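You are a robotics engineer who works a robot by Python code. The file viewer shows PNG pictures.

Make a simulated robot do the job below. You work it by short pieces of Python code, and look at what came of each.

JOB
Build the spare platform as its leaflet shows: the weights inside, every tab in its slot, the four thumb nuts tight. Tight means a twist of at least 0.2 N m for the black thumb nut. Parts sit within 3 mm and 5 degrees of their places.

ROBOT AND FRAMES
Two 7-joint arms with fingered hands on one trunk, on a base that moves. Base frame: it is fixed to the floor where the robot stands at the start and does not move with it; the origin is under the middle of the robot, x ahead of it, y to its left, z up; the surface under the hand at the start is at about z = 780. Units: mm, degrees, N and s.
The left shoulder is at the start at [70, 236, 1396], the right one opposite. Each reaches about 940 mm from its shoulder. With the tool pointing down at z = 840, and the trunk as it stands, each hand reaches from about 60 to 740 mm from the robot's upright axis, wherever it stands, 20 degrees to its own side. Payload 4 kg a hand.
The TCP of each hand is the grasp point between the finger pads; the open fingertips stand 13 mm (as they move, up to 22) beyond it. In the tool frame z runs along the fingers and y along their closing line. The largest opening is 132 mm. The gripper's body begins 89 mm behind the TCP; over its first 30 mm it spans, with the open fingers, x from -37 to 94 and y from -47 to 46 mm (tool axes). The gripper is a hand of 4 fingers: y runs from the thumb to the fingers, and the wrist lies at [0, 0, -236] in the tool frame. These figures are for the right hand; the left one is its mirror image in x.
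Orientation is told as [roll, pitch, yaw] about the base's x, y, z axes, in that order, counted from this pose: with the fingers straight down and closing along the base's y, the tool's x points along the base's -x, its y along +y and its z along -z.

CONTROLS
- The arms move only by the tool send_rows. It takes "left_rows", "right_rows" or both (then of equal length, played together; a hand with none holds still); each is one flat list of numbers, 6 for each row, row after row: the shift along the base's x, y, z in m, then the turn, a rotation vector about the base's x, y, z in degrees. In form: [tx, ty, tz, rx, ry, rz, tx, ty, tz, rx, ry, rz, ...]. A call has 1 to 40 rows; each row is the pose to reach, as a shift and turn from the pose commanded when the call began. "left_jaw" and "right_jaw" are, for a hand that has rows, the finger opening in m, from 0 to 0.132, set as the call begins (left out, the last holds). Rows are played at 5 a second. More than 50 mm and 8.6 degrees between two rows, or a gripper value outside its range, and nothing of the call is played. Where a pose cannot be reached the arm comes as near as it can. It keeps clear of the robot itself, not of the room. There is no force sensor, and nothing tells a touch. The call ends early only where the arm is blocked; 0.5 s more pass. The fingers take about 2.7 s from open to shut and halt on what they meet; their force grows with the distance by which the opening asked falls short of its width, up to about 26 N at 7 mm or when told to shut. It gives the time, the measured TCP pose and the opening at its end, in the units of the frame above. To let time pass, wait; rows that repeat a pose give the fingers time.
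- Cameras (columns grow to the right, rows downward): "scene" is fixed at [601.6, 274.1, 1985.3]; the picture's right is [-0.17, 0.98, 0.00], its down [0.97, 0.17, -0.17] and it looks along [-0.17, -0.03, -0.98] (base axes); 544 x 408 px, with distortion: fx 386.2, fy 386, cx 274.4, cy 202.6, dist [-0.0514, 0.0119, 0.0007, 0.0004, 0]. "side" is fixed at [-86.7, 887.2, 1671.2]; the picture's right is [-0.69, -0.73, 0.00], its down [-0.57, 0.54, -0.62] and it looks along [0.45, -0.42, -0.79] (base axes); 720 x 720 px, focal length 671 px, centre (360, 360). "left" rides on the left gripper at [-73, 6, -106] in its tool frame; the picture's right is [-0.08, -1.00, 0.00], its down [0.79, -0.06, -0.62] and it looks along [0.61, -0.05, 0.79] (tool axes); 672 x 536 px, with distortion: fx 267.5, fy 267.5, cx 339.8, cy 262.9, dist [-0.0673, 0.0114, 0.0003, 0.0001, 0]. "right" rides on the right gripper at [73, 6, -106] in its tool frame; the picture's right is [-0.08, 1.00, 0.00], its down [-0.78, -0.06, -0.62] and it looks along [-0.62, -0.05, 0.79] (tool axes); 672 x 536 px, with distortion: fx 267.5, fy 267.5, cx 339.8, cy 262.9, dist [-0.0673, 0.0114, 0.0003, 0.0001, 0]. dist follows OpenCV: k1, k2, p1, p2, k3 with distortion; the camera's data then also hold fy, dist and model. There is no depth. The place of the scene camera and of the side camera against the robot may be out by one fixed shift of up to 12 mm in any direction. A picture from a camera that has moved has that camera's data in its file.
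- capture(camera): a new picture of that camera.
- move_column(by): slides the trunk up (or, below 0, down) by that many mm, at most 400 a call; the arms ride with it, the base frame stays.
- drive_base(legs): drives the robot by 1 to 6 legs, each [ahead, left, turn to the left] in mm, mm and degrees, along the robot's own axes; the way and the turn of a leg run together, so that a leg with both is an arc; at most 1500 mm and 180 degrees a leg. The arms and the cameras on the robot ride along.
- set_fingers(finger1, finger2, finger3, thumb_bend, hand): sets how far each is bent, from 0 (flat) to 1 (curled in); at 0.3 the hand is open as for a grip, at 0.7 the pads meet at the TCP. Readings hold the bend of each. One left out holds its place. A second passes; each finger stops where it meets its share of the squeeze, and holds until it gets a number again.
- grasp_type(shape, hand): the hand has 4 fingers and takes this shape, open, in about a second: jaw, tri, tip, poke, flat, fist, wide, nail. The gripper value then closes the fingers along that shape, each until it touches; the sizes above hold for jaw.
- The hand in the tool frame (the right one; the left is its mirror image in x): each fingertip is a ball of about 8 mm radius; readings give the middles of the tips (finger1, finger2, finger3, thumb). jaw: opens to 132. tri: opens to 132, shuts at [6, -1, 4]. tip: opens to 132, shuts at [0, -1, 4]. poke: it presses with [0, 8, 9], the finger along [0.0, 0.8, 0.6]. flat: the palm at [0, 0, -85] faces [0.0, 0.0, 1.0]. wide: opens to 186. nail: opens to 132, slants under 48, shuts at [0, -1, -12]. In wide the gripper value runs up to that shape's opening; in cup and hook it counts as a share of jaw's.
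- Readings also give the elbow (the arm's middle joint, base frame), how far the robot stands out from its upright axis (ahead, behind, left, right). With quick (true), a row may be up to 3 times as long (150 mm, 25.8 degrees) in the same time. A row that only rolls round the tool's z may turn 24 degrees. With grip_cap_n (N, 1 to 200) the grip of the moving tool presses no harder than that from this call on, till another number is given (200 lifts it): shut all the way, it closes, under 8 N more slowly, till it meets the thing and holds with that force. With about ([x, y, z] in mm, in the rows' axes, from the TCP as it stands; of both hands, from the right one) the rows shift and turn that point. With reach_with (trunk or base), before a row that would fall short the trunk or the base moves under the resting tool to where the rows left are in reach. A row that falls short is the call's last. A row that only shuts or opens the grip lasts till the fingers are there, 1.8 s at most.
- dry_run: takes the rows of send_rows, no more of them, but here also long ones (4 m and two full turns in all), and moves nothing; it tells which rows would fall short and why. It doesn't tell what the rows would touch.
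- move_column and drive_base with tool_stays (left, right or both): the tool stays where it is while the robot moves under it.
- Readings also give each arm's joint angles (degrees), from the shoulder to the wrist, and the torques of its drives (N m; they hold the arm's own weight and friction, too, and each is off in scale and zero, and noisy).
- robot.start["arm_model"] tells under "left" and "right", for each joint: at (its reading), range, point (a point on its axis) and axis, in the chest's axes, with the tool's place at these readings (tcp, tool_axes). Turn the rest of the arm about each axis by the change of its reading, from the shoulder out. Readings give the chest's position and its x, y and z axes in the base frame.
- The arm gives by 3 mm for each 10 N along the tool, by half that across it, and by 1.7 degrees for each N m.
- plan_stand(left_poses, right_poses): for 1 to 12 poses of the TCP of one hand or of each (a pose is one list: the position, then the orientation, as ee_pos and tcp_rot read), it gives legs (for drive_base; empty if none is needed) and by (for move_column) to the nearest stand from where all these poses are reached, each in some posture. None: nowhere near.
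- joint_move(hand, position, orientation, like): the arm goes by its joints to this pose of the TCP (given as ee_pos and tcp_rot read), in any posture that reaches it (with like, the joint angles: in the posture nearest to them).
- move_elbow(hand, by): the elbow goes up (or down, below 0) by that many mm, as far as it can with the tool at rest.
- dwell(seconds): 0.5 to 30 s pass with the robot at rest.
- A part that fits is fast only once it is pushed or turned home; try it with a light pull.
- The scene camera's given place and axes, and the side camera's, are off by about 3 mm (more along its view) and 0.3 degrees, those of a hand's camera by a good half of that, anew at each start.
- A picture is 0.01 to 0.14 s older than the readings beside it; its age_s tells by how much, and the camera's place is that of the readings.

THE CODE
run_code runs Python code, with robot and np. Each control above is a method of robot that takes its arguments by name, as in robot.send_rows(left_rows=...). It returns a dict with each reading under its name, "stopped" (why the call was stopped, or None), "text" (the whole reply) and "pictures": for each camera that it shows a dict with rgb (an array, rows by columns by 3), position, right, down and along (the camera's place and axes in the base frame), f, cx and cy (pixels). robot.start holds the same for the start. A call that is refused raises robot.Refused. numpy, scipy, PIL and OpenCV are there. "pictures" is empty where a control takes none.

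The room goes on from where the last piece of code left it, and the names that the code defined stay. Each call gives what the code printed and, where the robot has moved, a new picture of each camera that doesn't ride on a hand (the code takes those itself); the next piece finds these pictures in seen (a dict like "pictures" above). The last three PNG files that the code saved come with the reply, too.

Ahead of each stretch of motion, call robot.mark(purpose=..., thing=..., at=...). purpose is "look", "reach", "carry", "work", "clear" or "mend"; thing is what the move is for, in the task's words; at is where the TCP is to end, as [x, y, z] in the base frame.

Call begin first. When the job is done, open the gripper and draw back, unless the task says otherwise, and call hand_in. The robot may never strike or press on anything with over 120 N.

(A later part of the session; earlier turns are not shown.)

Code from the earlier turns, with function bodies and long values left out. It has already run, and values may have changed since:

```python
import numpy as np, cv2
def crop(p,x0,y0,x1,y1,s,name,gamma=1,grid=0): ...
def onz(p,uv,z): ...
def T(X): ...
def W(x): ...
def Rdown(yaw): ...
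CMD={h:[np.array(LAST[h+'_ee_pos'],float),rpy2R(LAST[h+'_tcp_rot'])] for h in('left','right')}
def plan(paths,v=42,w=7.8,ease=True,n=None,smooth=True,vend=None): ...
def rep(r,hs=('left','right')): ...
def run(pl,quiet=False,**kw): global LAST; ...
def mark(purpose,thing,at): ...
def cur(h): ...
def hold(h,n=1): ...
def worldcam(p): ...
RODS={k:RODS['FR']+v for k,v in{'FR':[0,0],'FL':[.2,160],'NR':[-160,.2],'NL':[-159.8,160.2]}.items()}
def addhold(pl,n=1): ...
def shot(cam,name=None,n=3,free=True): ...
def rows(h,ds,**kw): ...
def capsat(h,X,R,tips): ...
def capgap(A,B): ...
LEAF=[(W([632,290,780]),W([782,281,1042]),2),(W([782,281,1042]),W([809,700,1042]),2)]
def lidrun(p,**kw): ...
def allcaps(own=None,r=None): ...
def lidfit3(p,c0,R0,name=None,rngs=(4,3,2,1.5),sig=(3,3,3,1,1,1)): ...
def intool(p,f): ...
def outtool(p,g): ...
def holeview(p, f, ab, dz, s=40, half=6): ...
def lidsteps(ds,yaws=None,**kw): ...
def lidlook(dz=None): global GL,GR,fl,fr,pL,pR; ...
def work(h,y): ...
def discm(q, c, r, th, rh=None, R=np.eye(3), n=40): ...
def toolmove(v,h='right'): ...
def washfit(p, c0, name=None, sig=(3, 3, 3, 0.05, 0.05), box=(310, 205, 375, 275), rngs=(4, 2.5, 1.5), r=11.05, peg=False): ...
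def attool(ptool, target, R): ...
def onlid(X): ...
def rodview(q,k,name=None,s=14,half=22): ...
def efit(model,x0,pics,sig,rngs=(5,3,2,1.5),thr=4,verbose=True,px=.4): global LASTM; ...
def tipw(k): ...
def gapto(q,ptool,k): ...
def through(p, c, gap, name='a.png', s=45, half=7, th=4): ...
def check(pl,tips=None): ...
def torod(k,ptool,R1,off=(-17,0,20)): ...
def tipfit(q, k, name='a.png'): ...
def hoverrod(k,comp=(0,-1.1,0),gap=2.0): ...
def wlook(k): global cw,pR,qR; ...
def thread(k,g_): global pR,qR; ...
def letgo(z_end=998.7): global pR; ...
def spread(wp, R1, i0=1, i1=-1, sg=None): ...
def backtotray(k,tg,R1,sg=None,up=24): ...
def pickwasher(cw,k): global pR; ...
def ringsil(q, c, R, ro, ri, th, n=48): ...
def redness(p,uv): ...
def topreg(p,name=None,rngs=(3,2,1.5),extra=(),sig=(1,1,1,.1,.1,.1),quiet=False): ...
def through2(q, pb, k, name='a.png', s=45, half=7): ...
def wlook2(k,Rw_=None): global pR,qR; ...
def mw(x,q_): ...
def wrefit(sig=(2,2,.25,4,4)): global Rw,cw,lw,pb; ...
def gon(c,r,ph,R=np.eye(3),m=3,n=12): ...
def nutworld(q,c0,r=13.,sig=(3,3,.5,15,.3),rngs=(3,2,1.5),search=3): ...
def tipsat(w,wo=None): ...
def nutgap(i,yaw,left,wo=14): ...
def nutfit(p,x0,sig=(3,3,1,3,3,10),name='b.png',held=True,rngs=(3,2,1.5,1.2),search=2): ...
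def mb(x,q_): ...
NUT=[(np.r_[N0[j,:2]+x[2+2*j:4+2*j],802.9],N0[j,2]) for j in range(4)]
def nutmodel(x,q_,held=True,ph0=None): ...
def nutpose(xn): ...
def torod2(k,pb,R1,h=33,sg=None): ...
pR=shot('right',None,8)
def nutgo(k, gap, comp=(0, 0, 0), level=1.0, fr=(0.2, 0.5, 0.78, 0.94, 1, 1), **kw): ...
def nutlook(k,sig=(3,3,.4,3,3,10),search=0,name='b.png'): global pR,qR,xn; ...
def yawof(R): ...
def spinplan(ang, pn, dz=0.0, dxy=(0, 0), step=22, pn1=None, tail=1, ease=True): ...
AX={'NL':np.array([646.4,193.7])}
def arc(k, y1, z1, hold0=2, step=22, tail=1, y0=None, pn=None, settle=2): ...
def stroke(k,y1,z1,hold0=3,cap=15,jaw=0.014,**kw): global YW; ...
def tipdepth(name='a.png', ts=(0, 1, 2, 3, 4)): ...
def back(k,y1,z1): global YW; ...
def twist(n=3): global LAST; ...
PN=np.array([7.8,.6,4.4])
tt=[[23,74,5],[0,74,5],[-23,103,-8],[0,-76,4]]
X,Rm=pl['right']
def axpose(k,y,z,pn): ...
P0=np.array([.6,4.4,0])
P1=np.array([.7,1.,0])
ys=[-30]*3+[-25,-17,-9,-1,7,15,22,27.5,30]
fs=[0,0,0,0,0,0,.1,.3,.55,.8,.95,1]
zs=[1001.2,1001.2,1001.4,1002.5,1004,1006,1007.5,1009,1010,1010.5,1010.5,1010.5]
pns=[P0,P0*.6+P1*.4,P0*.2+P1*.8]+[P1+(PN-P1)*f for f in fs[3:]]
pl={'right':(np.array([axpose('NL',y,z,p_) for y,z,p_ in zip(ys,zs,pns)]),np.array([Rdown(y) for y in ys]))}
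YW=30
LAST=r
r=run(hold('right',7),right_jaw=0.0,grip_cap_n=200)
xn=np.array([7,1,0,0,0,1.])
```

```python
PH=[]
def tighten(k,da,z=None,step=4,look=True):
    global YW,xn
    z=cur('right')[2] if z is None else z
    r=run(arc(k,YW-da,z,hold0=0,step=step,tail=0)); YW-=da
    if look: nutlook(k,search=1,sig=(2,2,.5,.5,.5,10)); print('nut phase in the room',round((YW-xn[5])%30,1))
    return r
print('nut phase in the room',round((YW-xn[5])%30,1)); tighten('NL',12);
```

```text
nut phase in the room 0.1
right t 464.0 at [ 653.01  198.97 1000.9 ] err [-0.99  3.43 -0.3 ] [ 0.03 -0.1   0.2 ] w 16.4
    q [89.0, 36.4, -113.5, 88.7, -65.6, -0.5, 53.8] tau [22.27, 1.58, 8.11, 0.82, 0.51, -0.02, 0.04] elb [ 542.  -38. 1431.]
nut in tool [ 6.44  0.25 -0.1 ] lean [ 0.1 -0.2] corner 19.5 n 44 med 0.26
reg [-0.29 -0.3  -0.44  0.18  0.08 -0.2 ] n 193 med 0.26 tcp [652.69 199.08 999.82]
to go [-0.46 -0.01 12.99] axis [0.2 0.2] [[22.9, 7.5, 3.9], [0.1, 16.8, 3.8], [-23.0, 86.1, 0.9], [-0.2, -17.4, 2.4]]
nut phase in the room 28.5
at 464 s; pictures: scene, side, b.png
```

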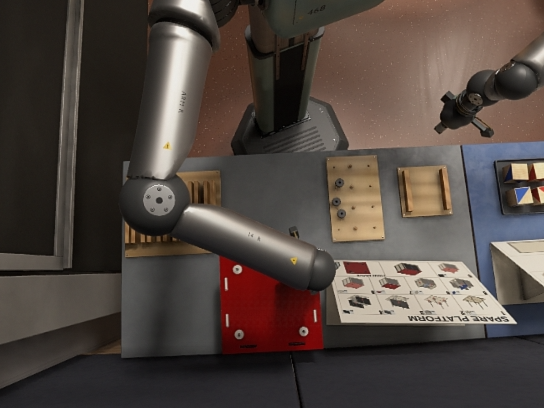

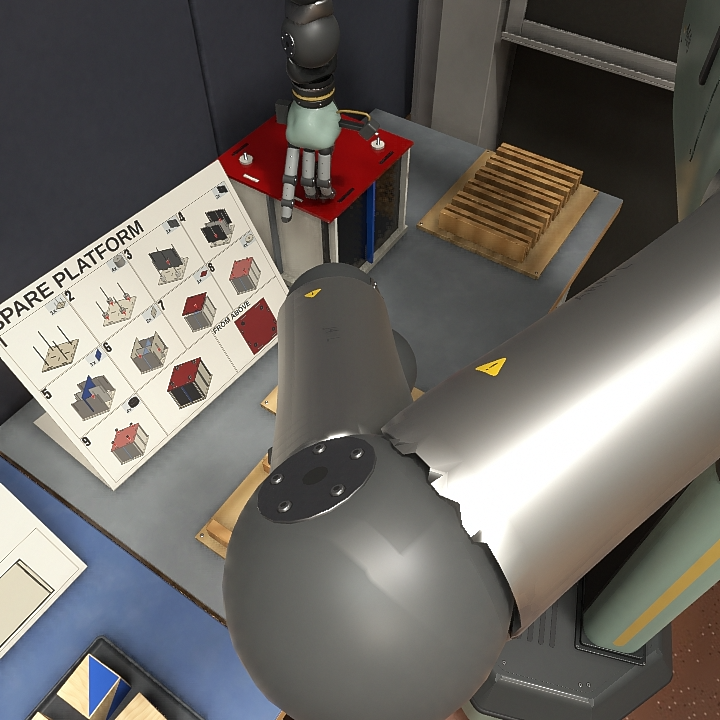

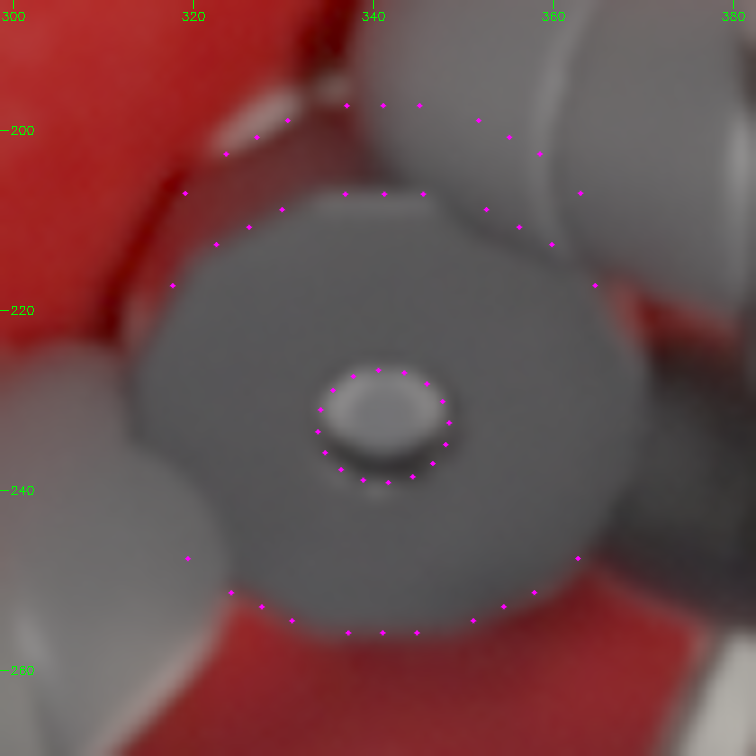

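```python
r=tighten('NL',4,step=.55); twist(3); rep(LAST,['right'])
```

```text
right t 466.5 at [ 651.72  197.83 1000.3 ] err [-2.39  2.82 -0.9 ] [ 0.22 -0.05 -0.1 ] w 16.2
    q [88.5, 37.0, -112.6, 88.8, -66.0, -0.8, 57.6] tau [21.81, 2.38, 7.8, 0.86, -0.02, -0.1, 0.11] elb [ 540.  -42. 1429.]
nut in tool [ 6.2   0.83 -0.26] lean [ 0.2 -0.3] corner 15.3 n 40 med 0.19
reg [ 0.56 -0.7   0.15  0.21  0.09 -0.21] n 195 med 0.25 tcp [652.59 198.05 999.86]
to go [-0.38 -0.1  12.79] axis [0.3 0.4] [[23.4, 7.5, 4.3], [0.1, 16.8, 3.8], [-23.0, 86.1, 0.9], [-0.1, -15.8, 2.0]]
nut phase in the room 28.7
tau5-7 [-0.06 -0.03  0.14] [0.11 0.22 0.12 0.1 ]
right t 468.0 at [ 651.72  197.83 1000.4 ] err [-2.39  2.82 -0.8 ] [ 0.22 -0.05 -0.1 ] w 16.1
    q [88.5, 37.0, -112.7, 88.8, -66.0, -0.8, 57.6] tau [22.12, 2.1, 8.25, 1.04, -0.09, -0.03, 0.1] elb [ 540.  -42. 1429.]
at 468 s; pictures: scene, side, b.png
```

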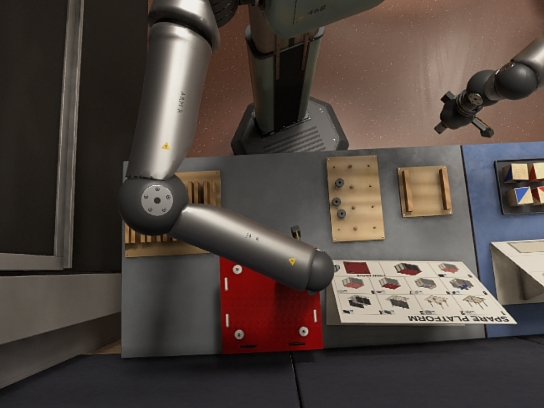

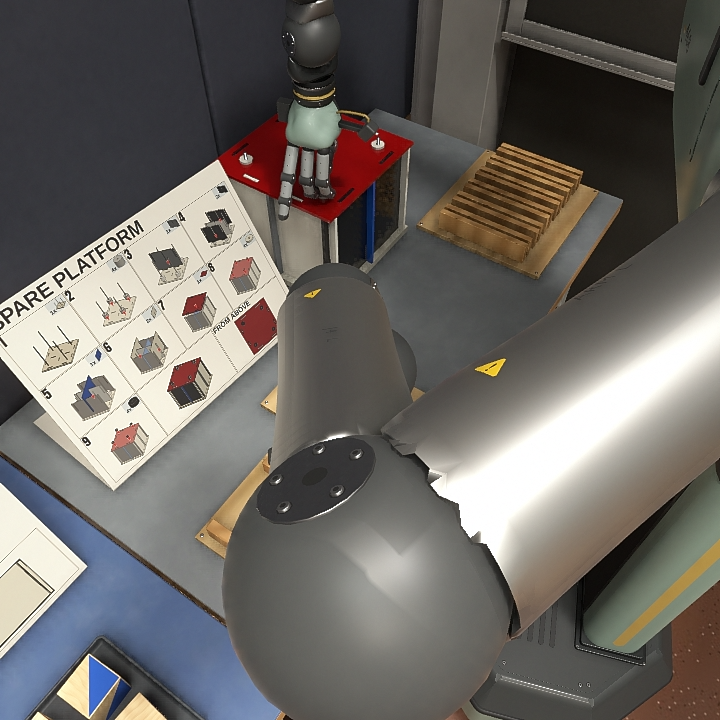

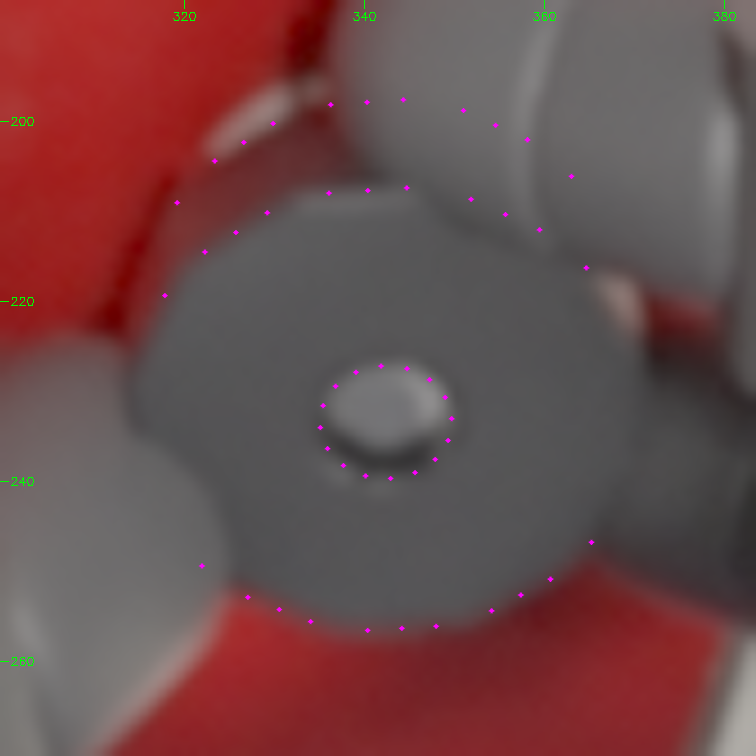

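```python
r=rows('right',[(0,0,-1.5),(0,0,-3.5),(0,0,-5.5),(0,0,-6.5)]); g_=nutlook('NL',search=1,sig=(2,2,1.5,.5,.5,10))
twist(2); rep(LAST,['right']); g_=nutlook('NL',search=0,sig=(2,2,1.5,.5,.5,10),name='a.png')
```

```text
right t 468.9 at [653.95 198.14 999.2 ] err [-0.16  3.14  4.5 ] [ 0.12 -0.07 -0.1 ] w 16.0
    q [88.2, 36.6, -112.6, 88.0, -65.9, -0.7, 57.2] tau [17.52, 1.1, 6.38, -0.01, 1.16, -0.3, 0.18] elb [ 541.  -40. 1430.]
nut in tool [ 6.42  0.8  -1.18] lean [ 0.2 -0.5] corner 15.9 n 41 med 0.19
reg [-1.05 -0.35 -0.06  0.18  0.09 -0.19] n 178 med 0.25 tcp [652.73 198.16 999.01]
to go [-0.36 -0.11 12.7 ] axis [0.5 0.4] [[23.4, 7.5, 4.3], [0.1, 16.8, 3.8], [-23.0, 86.1, 0.9], [-0.1, -15.8, 2.0]]
tau5-7 [ 1.17 -0.44  0.17] [0.18 0.16 0.17]
right t 469.9 at [653.97 198.24 999.2 ] err [-0.14  3.24  4.5 ] [ 0.17  0.15 -0.  ] w 16.0
    q [88.2, 36.6, -112.6, 87.9, -66.0, -0.5, 57.1] tau [18.23, 1.18, 6.56, 0.33, 1.19, -0.51, 0.17] elb [ 541.  -39. 1432.]
nut in tool [ 6.52  0.76 -1.36] lean [ 0.2 -0.7] corner 16.1 n 41 med 0.19
reg [-1.12 -0.39 -0.08  0.15  0.05 -0.22] n 176 med 0.25 tcp [652.73 198.16 998.99]
to go [-0.28 -0.05 12.54] axis [0.5 0.4] [[23.4, 7.5, 4.3], [0.1, 16.8, 3.8], [-23.0, 86.1, 0.9], [-0.1, -15.8, 2.0]]
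at 470 s; pictures: scene, side, b.png, a.png
```

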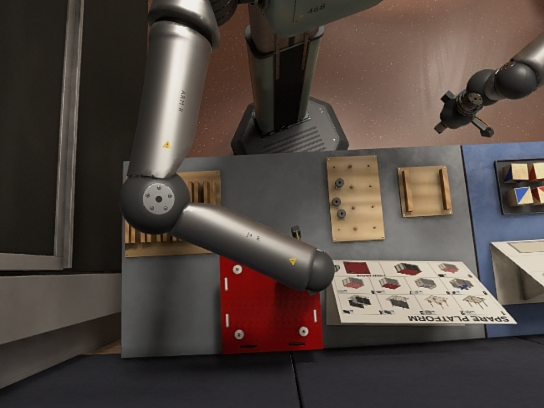

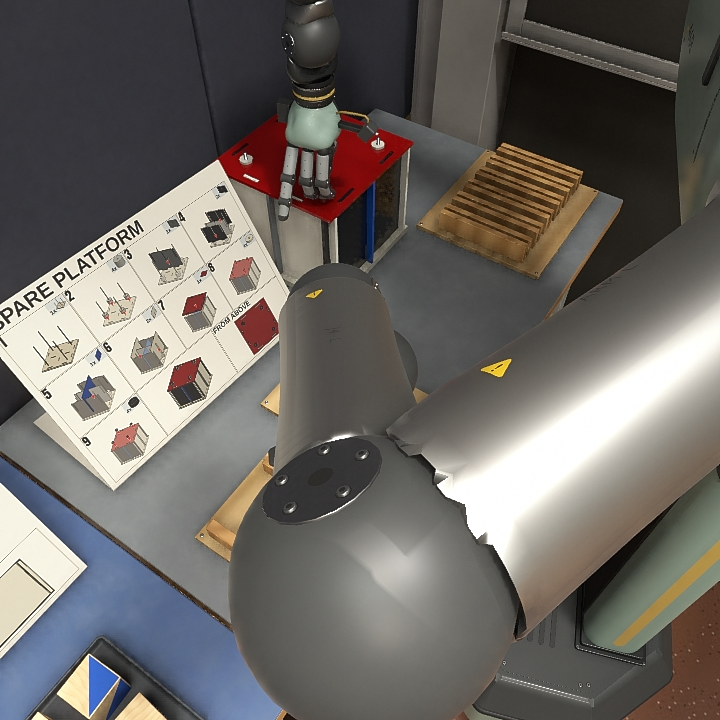

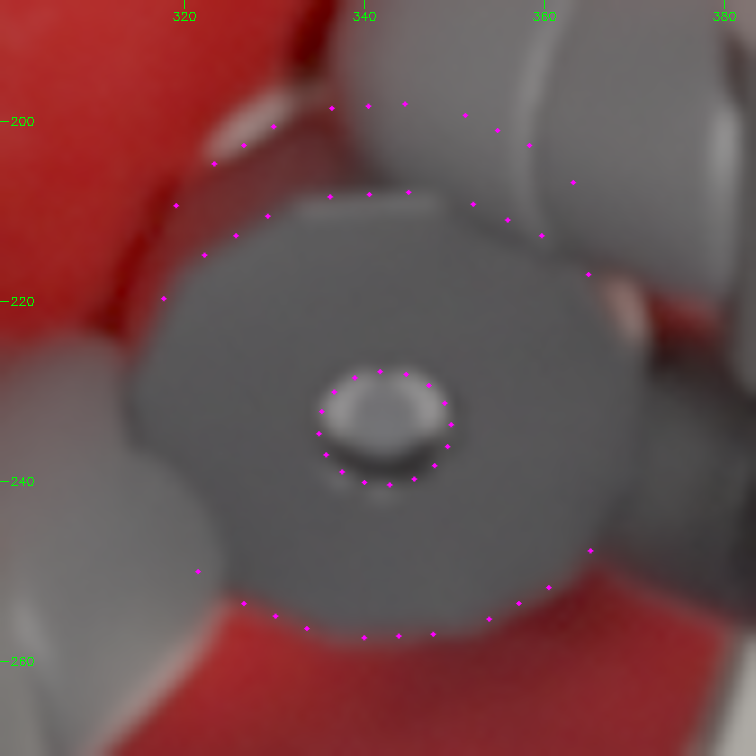

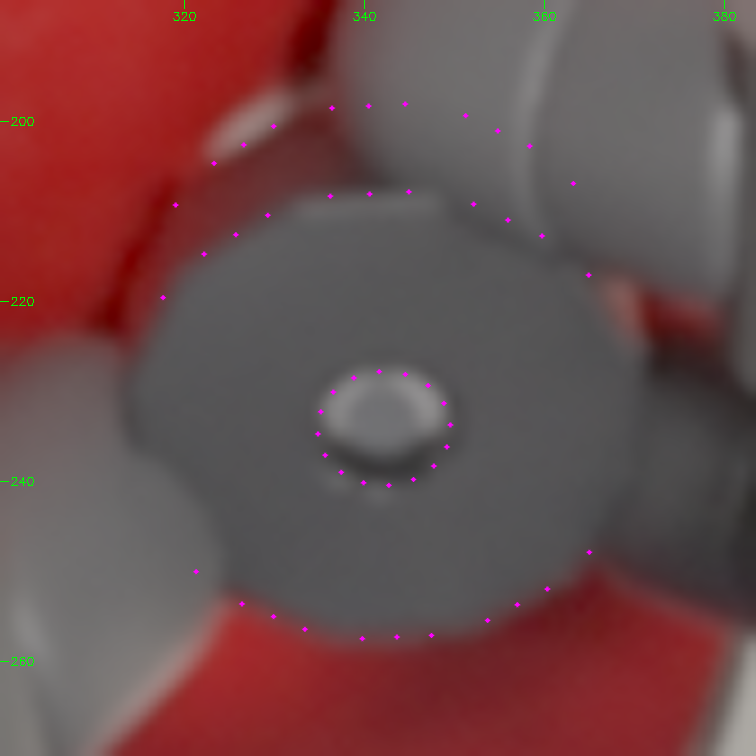

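```python
r=tighten('NL',10,z=1000.6,step=2); twist(2); rep(LAST,['right'])
```

```text
right t 471.4 at [ 653.43  196.31 1000.2 ] err [-0.79  2.67 -0.4 ] [-0.1  -0.01  0.5 ] w 15.9
    q [88.3, 36.8, -112.3, 88.6, -66.7, -1.1, 67.0] tau [22.4, 2.5, 8.56, 0.63, 0.54, -0.52, 0.25] elb [ 539.  -38. 1426.]
nut in tool [ 6.42  0.94 -0.85] lean [ 0.1 -0.7] corner 11.3 n 37 med 0.13
reg [-0.85 -1.03 -0.26  0.19  0.09 -0.14] n 203 med 0.22 tcp [652.52 196.86 999.75]
to go [-0.13  0.07 12.29] axis [ 0.6 -0. ] [[23.4, 7.5, 4.3], [0.1, 16.8, 3.8], [-23.0, 86.1, 0.9], [-0.1, -15.8, 2.0]]
nut phase in the room 22.7
tau5-7 [ 0.53 -0.48  0.24] [0.25 0.25 0.21]
right t 472.4 at [ 653.43  196.31 1000.2 ] err [-0.79  2.67 -0.4 ] [-0.28 -0.22  0.4 ] w 15.9
    q [88.3, 36.8, -112.3, 88.6, -66.6, -1.1, 67.1] tau [23.0, 2.16, 8.33, 0.49, 0.55, -0.44, 0.21] elb [ 540.  -43. 1428.]
at 472 s; pictures: scene, side, b.png
```

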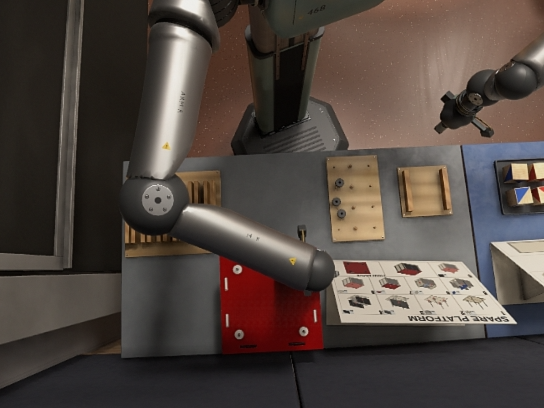

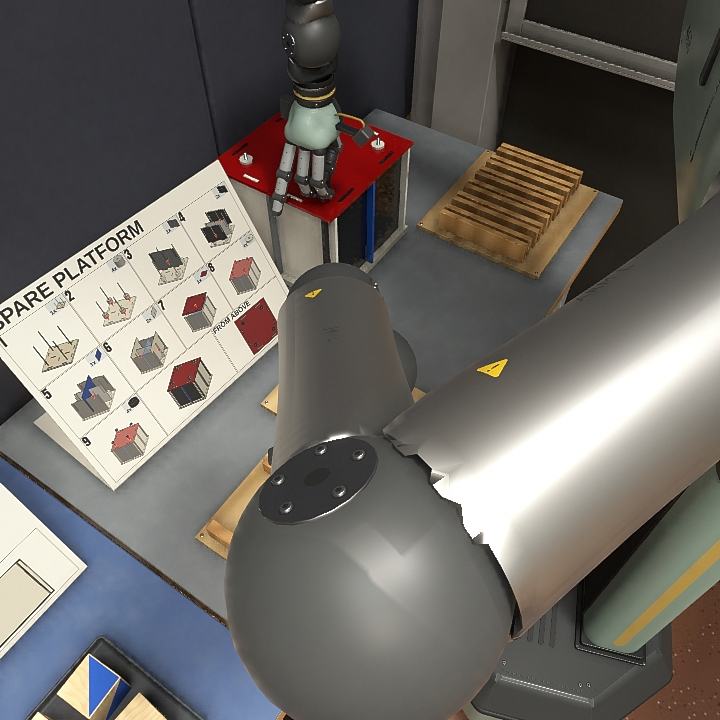

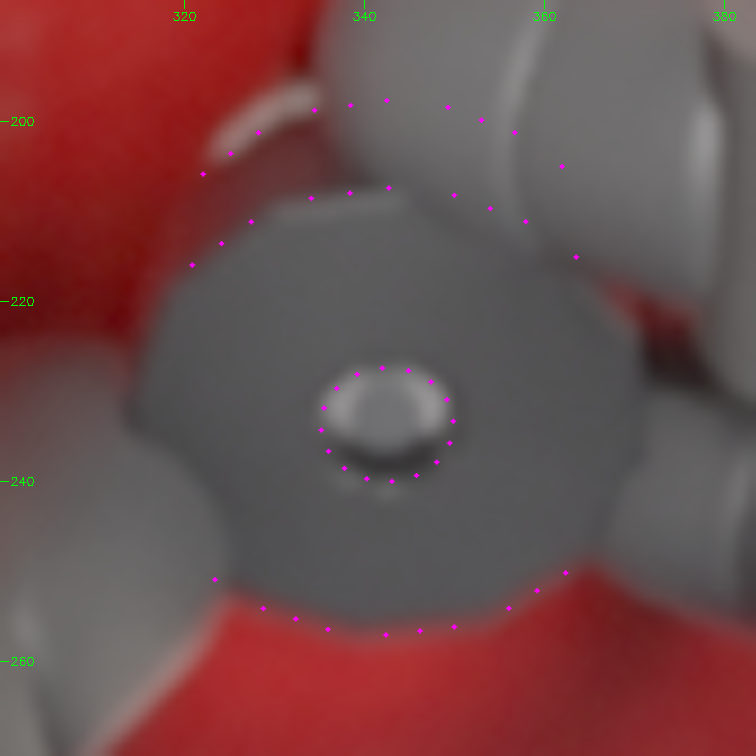

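```python
r=tighten('NL',12,step=3); twist(2); rep(LAST,['right'])
```

```text
right t 473.7 at [ 652.41  195.42 1000.4 ] err [-1.63  3.4  -0.2 ] [-0.18  0.13  0.3 ] w 16.1
    q [86.9, 37.5, -110.0, 88.3, -68.1, -1.9, 78.2] tau [22.93, 3.62, 8.13, 0.97, 0.13, -0.26, 0.3] elb [ 539.  -43. 1419.]
nut in tool [ 6.09  1.16 -0.55] lean [ 0.1 -0.7] corner 8.3 n 41 med 0.15
reg [-0.19 -0.9  -0.22  0.22  0.12 -0.22] n 190 med 0.37 tcp [652.13 195.28 999.85]
to go [-0.29  0.12 12.46] axis [ 0.4 -0.1] [[22.4, 5.2, 3.7], [0.8, 17.1, 3.6], [-23.0, 86.1, 0.9], [-0.1, -15.8, 2.0]]
nut phase in the room 13.7
tau5-7 [ 0.2  -0.21  0.31] [0.3  0.36 0.26]
right t 474.7 at [ 652.38  195.32 1000.5 ] err [-1.66  3.3  -0.1 ] [-0.09  0.11  0.3 ] w 16.1
    q [86.9, 37.5, -110.0, 88.4, -68.1, -1.9, 78.2] tau [22.01, 2.26, 8.22, 0.7, 0.23, -0.2, 0.26] elb [ 539.  -43. 1419.]
at 475 s; pictures: scene, side, b.png
```

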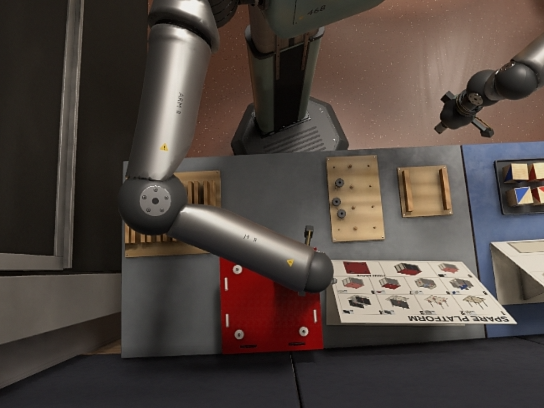

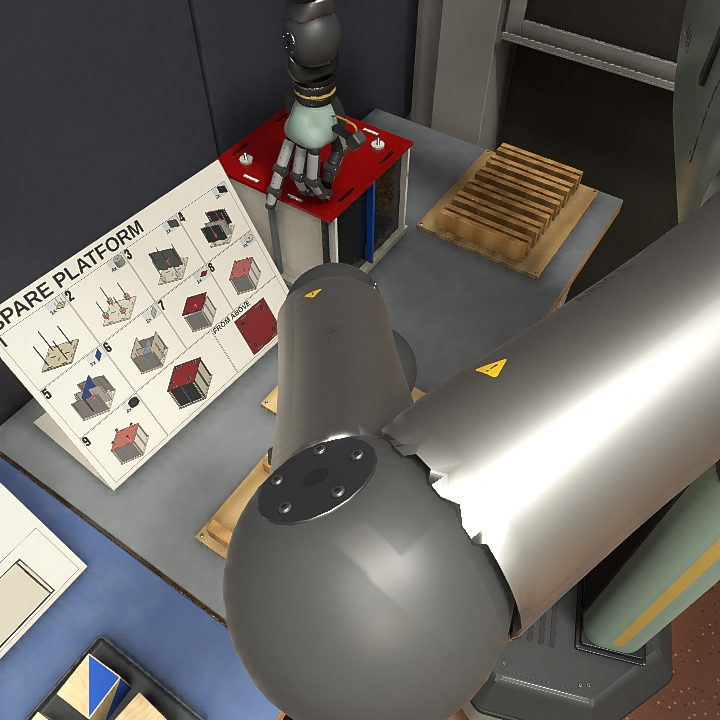

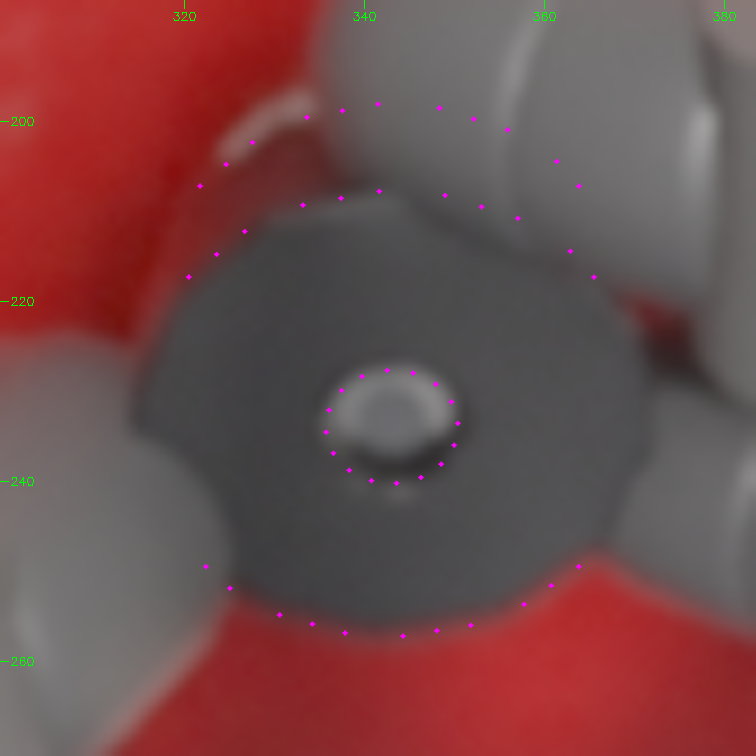

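```python
r=tighten('NL',8,step=3); twist(2); rep(LAST,['right'])
```

```text
right t 475.9 at [ 651.95  194.29 1000.  ] err [-1.79  3.32 -0.6 ] [ 0.1  -0.03  0.4 ] w 16.0
    q [86.0, 38.0, -108.5, 88.4, -68.9, -2.8, 85.6] tau [22.38, 2.58, 8.67, 0.12, 0.02, -0.53, 0.33] elb [ 536.  -47. 1419.]
nut in tool [ 5.99  1.3  -0.32] lean [ 0.1 -0.9] corner 7.1 n 42 med 0.12
reg [-0.18 -1.06  0.52  0.18  0.06 -0.12] n 155 med 0.38 tcp [ 651.64  194.23 1000.37]
to go [-0.34  0.28 12.19] axis [ 0.8 -0. ] [[22.4, 5.2, 3.7], [0.8, 17.1, 3.6], [-23.0, 86.1, 0.9], [-0.1, -15.8, 2.0]]
nut phase in the room 6.9
tau5-7 [ 0.15 -0.48  0.33] [0.33 0.35 0.31]
right t 476.9 at [ 651.97  194.39 1000.  ] err [-1.76  3.41 -0.6 ] [0.12 0.07 0.4 ] w 15.8
    q [85.9, 38.0, -108.4, 88.3, -68.9, -2.6, 85.5] tau [22.49, 3.1, 8.43, 0.11, 0.26, -0.5, 0.31] elb [ 538.  -45. 1418.]
at 477 s; pictures: scene, side, b.png
```

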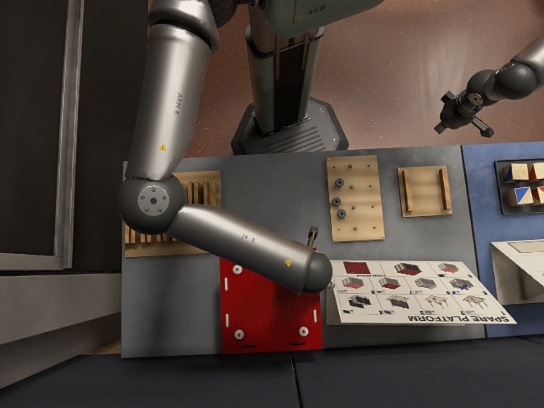

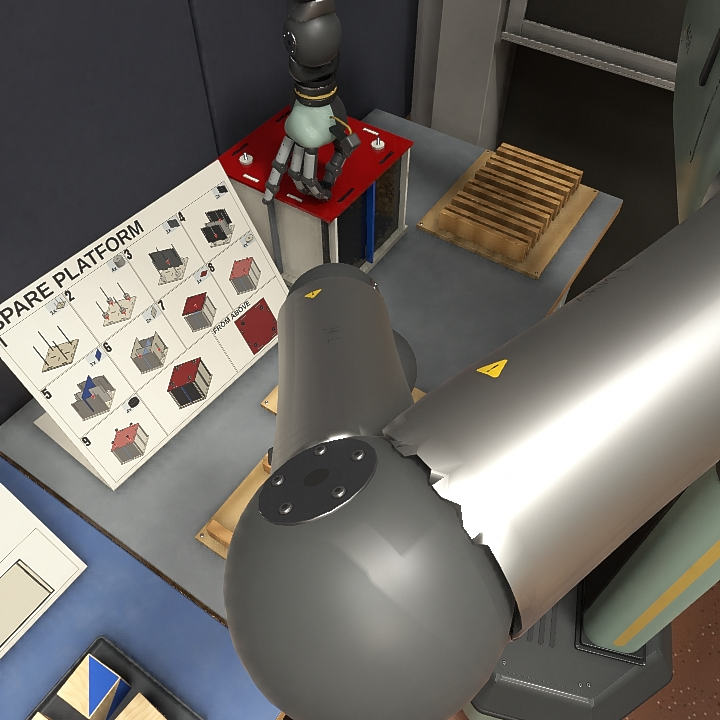

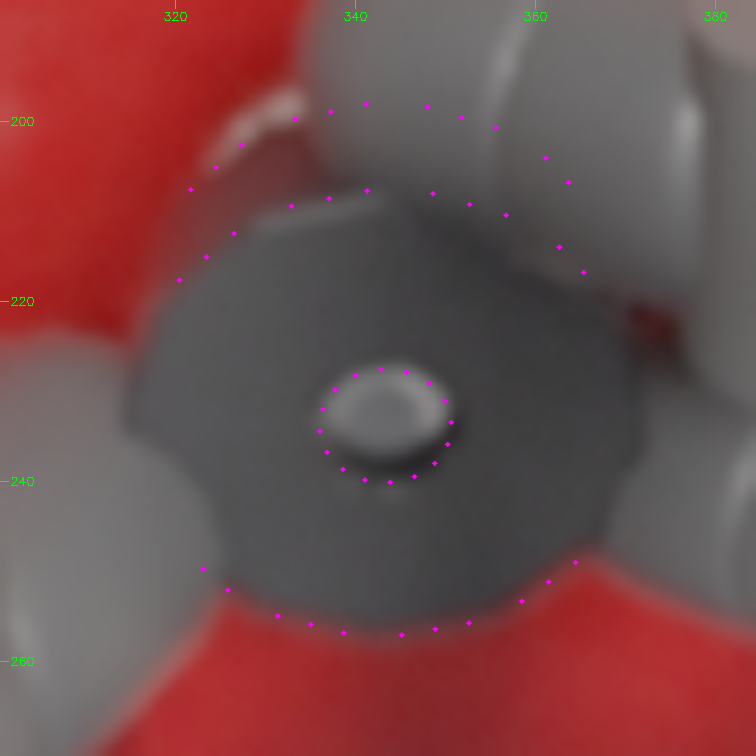

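```python
mark('clear','black thumb nut',cur('right')+[0,0,24])
r=rows('right',[(0,0,0)]*3+[(0,0,4),(0,0,12),(0,0,20),(0,0,24)],right_jaw=0.045)
xn=np.array([6.5,.5,24,0,0,7.]); g_=nutlook('NL',search=2,sig=(2,2,1.5,.5,.5,10)); print('nut phase in the room',round((YW-xn[5])%30,1))
r=robot.grasp_type(shape='jaw',hand='right'); LAST=r; print(r['right_fingertips'])
def tonut(i,yaw,k,sg=None,h=30):
    Rn=Rdown(yaw); tg=attool([.8,0,0],NUT[i][0]+[0,0,h],Rn)-[-.8,3.2,0]; c=cur('right')
    wp=[]
    if k[0]=='F': wp+=[((c[0]-50,c[1]+(8 if k=='FL' else 35),1050),None),((640,215 if k=='FL' else 175,1050),None)]
    elif k=='NR': wp+=[((600,110,1046),None)]
    elif k=='NL': wp+=[((605,228,1040),None)]
    wp=[(c+[-2,1,8],None)]+wp+[((535,285,1000),None),(tg+[8,-8,70],Rn),(tg,Rn)]
    return addhold(plan({'right':spread(wp,Rn,0 if k[0]=='N' else 1,-2,sg)}),1)
pl=tonut(2,166,'NL',sg=1); check(pl)
```

```text
right t 480.4 at [ 652.53  193.24 1023.5 ] err [-1.21  2.26 -1.1 ] [-0.1   0.03 -0.3 ] w 44.3
    q [88.0, 38.8, -107.0, 90.2, -71.7, -1.8, 87.2] tau [20.19, 1.5, 7.45, 1.45, 0.05, 0.01, -0.03] elb [ 538.  -50. 1430.]
nut in tool [ 6.77  0.91 23.96] lean [-0.  -0.4] corner 4.2 n 47 med 0.26
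reg [ 0.43  0.15  0.45  0.08  0.08 -0.23] n 214 med 0.22 tcp [ 652.67  194.46 1023.93]
to go [-0.37  0.17 12.92] axis [ 0.3 -0.1] [[23.6, 30.6, 4.5], [-0.1, 31.6, 5.6], [-22.6, 103.2, -13.5], [0.2, -31.8, 4.1]]
nut phase in the room 9.8
[[23.3, 72.2, 6.3], [-0.2, 72.9, 6.4], [-22.6, 75.1, 4.4], [-0.1, -72.6, 4.2]]
29 every row is in reach leaflet 65 box/rods [41, 45, 51, 52, 50, 43, 35, 27, 22, 22, 29, 21, 19, 23, 33, 45, 59, 72, 85, 87, 80, 74, 68, 65, 63, 55, 55, 59, 59]
at 481 s; pictures: scene, side, b.png
```

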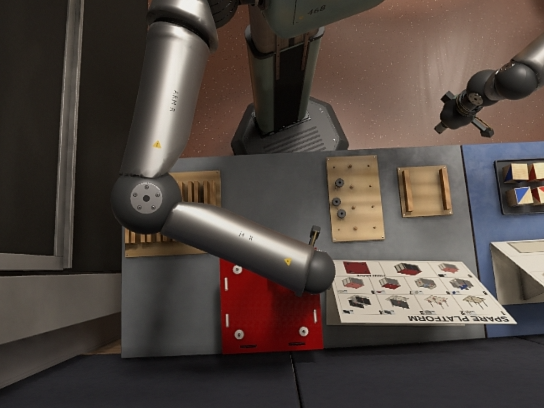

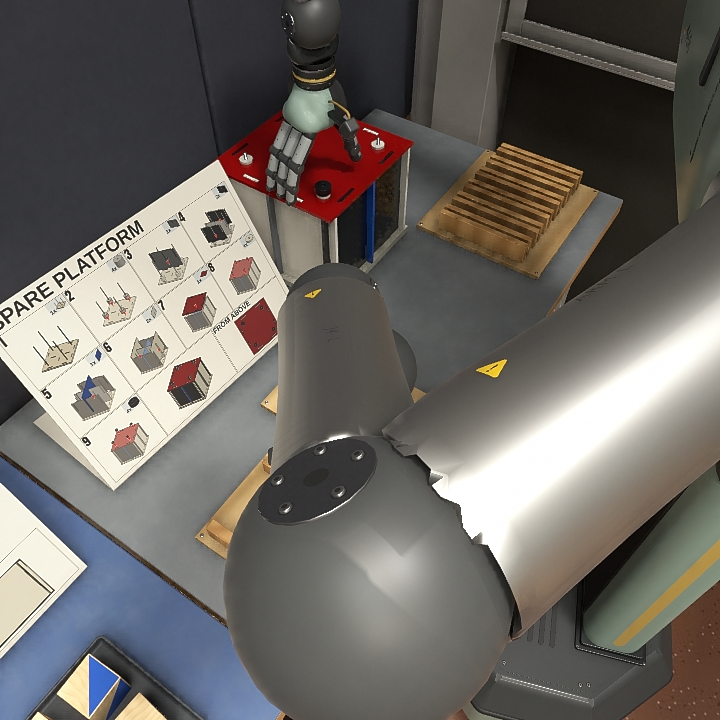

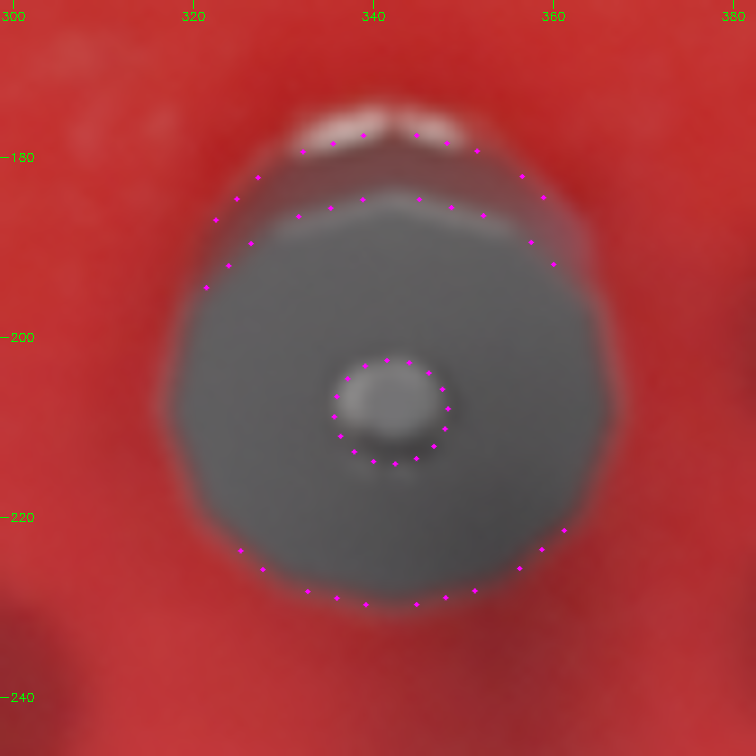

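```python
def hovernut(i,yaw):
    global pR,xn
    pR=shot('right',None,8); c0=pR['Rt'].T@(W(NUT[i][0])-pR['tcp']); print(c0)
    xn=nutfit(pR,np.r_[c0-[1,0,.6],0,0,(yaw-NUT[i][1])%30],sig=(3,3,.5,.05,.05,10),held=False); crop(pR,200,100,480,330,3,'a.png',.7,20)
mark('reach','black thumb nut',NUT[2][0]+[0,0,2])
r=run(pl,right_jaw=0.038); print(r['right_fingertips']); hovernut(2,166)
```

```text
right t 487.6 at [454.25 333.86 834.1 ] err [-0.9   4.05  1.2 ] [ 0.15  0.17 -0.4 ] w 37.5
    q [73.2, 8.4, -126.4, 86.7, -50.1, -14.6, -67.4] tau [18.56, 0.72, 6.23, 3.63, 0.04, -0.06, 0.05] elb [ 517.  120. 1329.]
[[23.1, 25.5, 4.5], [0.3, 26.5, 4.2], [-22.7, 26.5, 4.8], [0.3, -28.8, 4.4]]
[ 0.26  1.42 31.42]
nut in tool [-1.88  2.6  30.87] lean [-0.  0.] corner 9.1 n 19 med 0.67
at 488 s; pictures: scene, side, b.png, a.png
```

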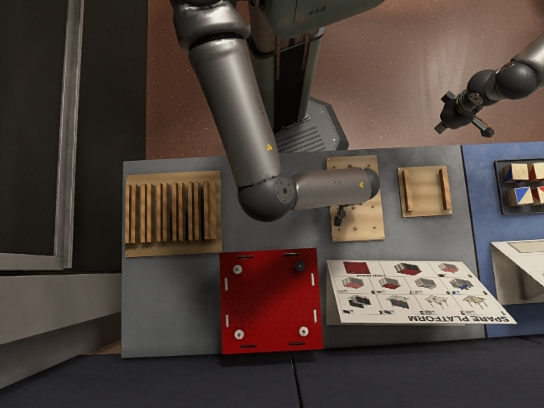

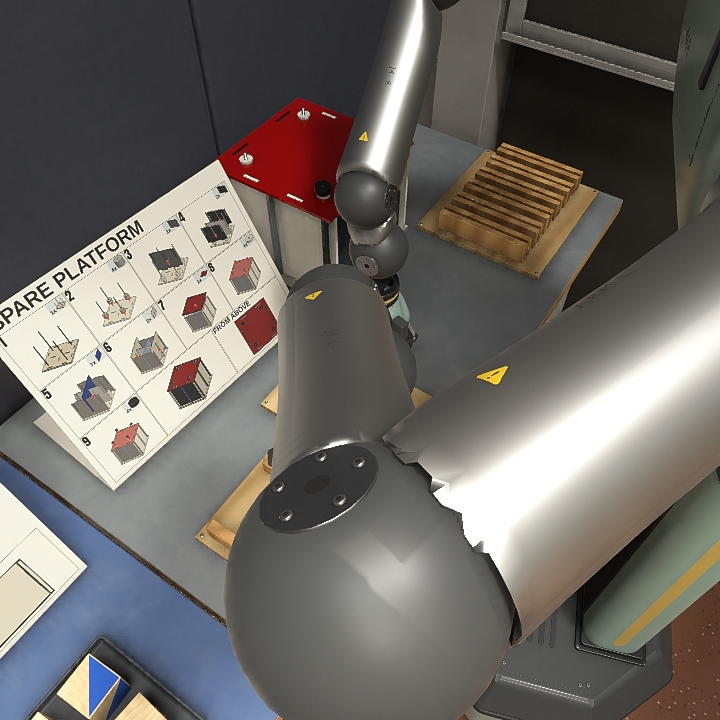

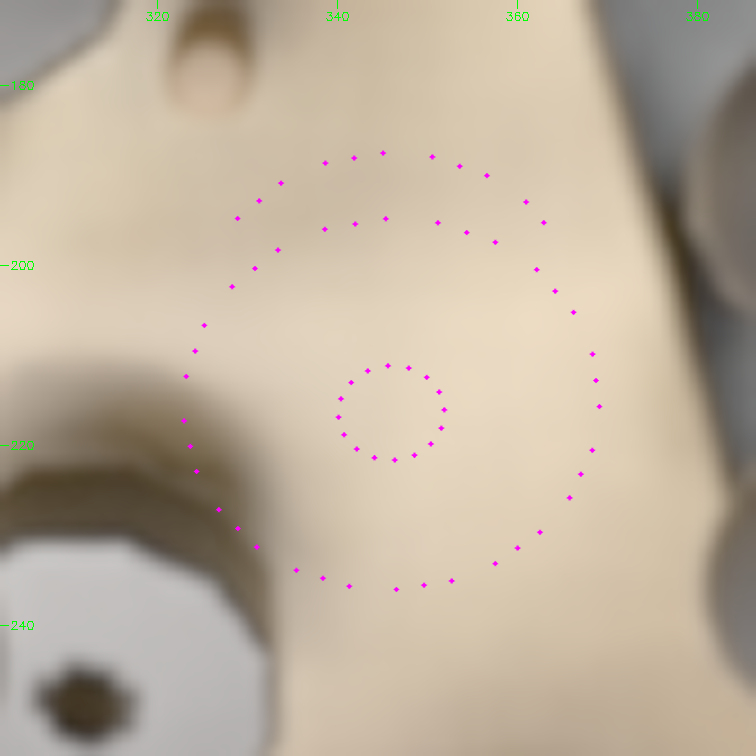

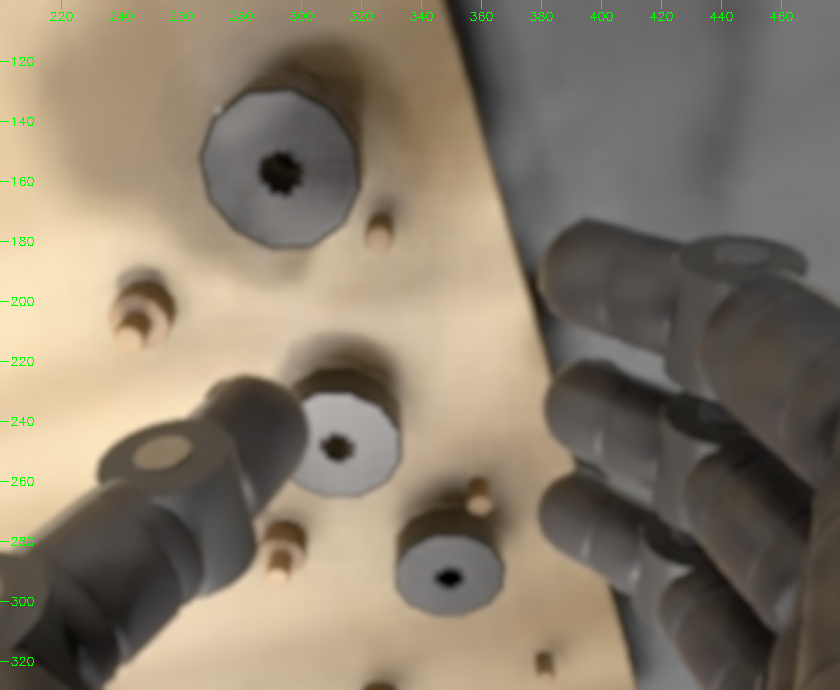

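```python
q=worldcam(pR)
for uv in[(293,157),(312,248.5),(349,292)]:
    c_=T(onz(q,np.array(uv,float),802.9)).ravel(); nutworld(q,c_,r=13.46,sig=(3,3,.3,15,.05),search=2)
print(NUT)
print(np.round([T(x) for x in pl['right'][0]][-12:]))
print(LAST['text'][:400])
pL=shot('left',None,6); crop(pL,470,100,672,300,5,'a.png',.6,20)
crop(seen['scene'],310,140,400,250,8,'b.png',.8,20);
```

```text
nut [492.34 347.15 802.94] corner at 28.5 r 13.47
nut [437.4  359.18 803.07] corner at 27.8 r 13.51
nut [394.28 348.75 803.04] corner at 25.8 r 13.5
[(array([342.62, 335.95, 802.9 ]), np.float64(0.3)), (array([395.69, 347.7 , 802.9 ]), np.float64(26.7)), (array([455.13, 332.82, 802.9 ]), np.float64(1.0)), (array([492.95, 345.84, 802.9 ]), np.float64(29.8))]
[[509. 298. 980.]
 [502. 301. 973.]
 [496. 304. 966.]
 [489. 307. 958.]
 [482. 311. 948.]
 [476. 314. 936.]
 [470. 317. 923.]
 [465. 321. 907.]
 [459. 326. 873.]
 [456. 328. 846.]
 [455. 330. 833.]
 [455. 330. 833.]]
time: 487.6
left_ee_pos: [153.0, 650.6, 985.1]
left_tcp_rot: [0.1, -0.1, 52.7]
left_gripper_width: 46.2
left_shape: fingers
left_bend: [0.33, 0.33, 0.33, 0.99]
left_fingertips: [[-22.6, 68.4, 9.2], [-0.4, 67.3, 8.3], [23.3, 68.2, 9.7], [0.3, 27.1, -31.4]]
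left_joint angles: [90.4, 56.0, -124.1, 128.2, -62.2, -20.1, -92.6]
left_joint torques: [12.94, -0.64, 6.11, 2.62, -0.08, -0.01, -0.01]
left_elb
at 488 s; pictures: a.png, b.png
```

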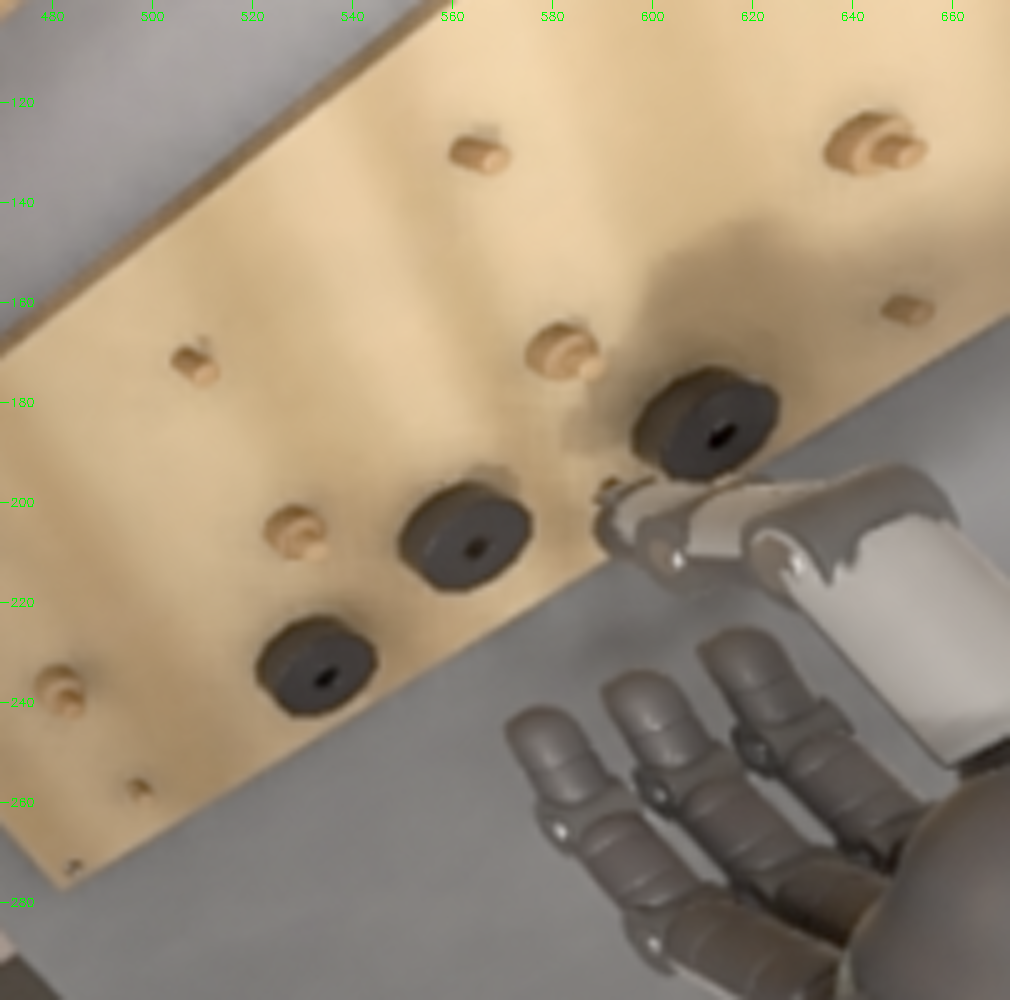

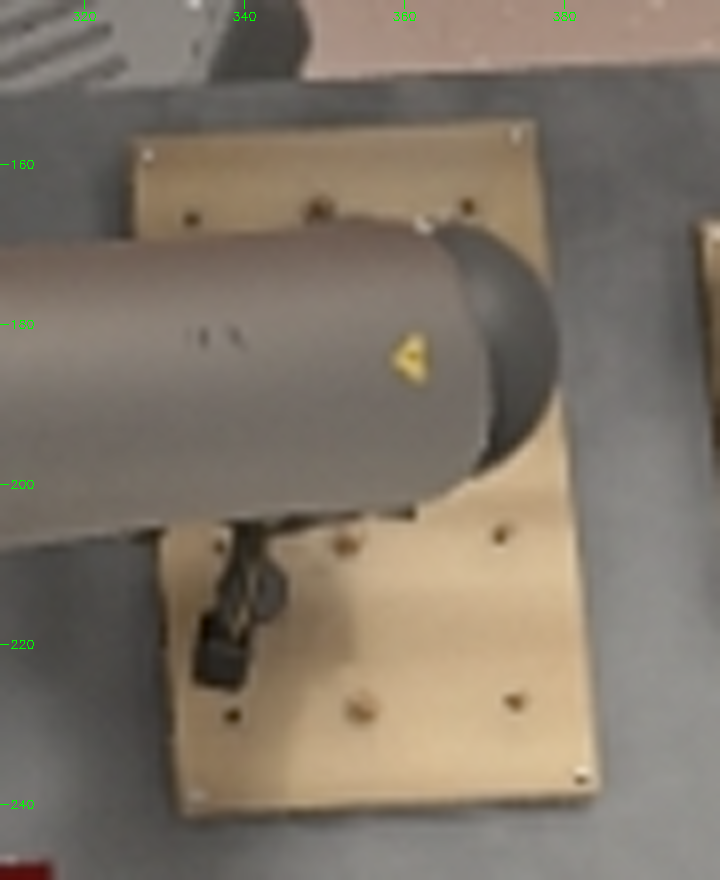

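```python
NUT[2]=(np.array([438.4,358.0,802.9]),28.8)
print([(y,round(nutgap(2,y,[1,2,3]),1)) for y in range(130,215,5)])
hovernut(2,166)
```

```text
[(130, np.float64(-11.0)), (135, np.float64(-12.9)), (140, np.float64(-14.0)), (145, np.float64(-13.9)), (150, np.float64(-12.8)), (155, np.float64(-10.8)), (160, np.float64(-8.3)), (165, np.float64(-9.9)), (170, np.float64(-8.9)), (175, np.float64(-6.1)), (180, np.float64(-4.8)), (185, np.float64(-2.8)), (190, np.float64(-2.7)), (195, np.float64(-4.6)), (200, np.float64(-5.6)), (205, np.float64(-5.0)), (210, np.float64(-3.1))]
[-22.21 -18.81  31.52]
nut in tool [-22.5  -19.65  30.25] lean [-0. -0.] corner 19.2 n 56 med 0.29
at 488 s; pictures: b.png, a.png
```

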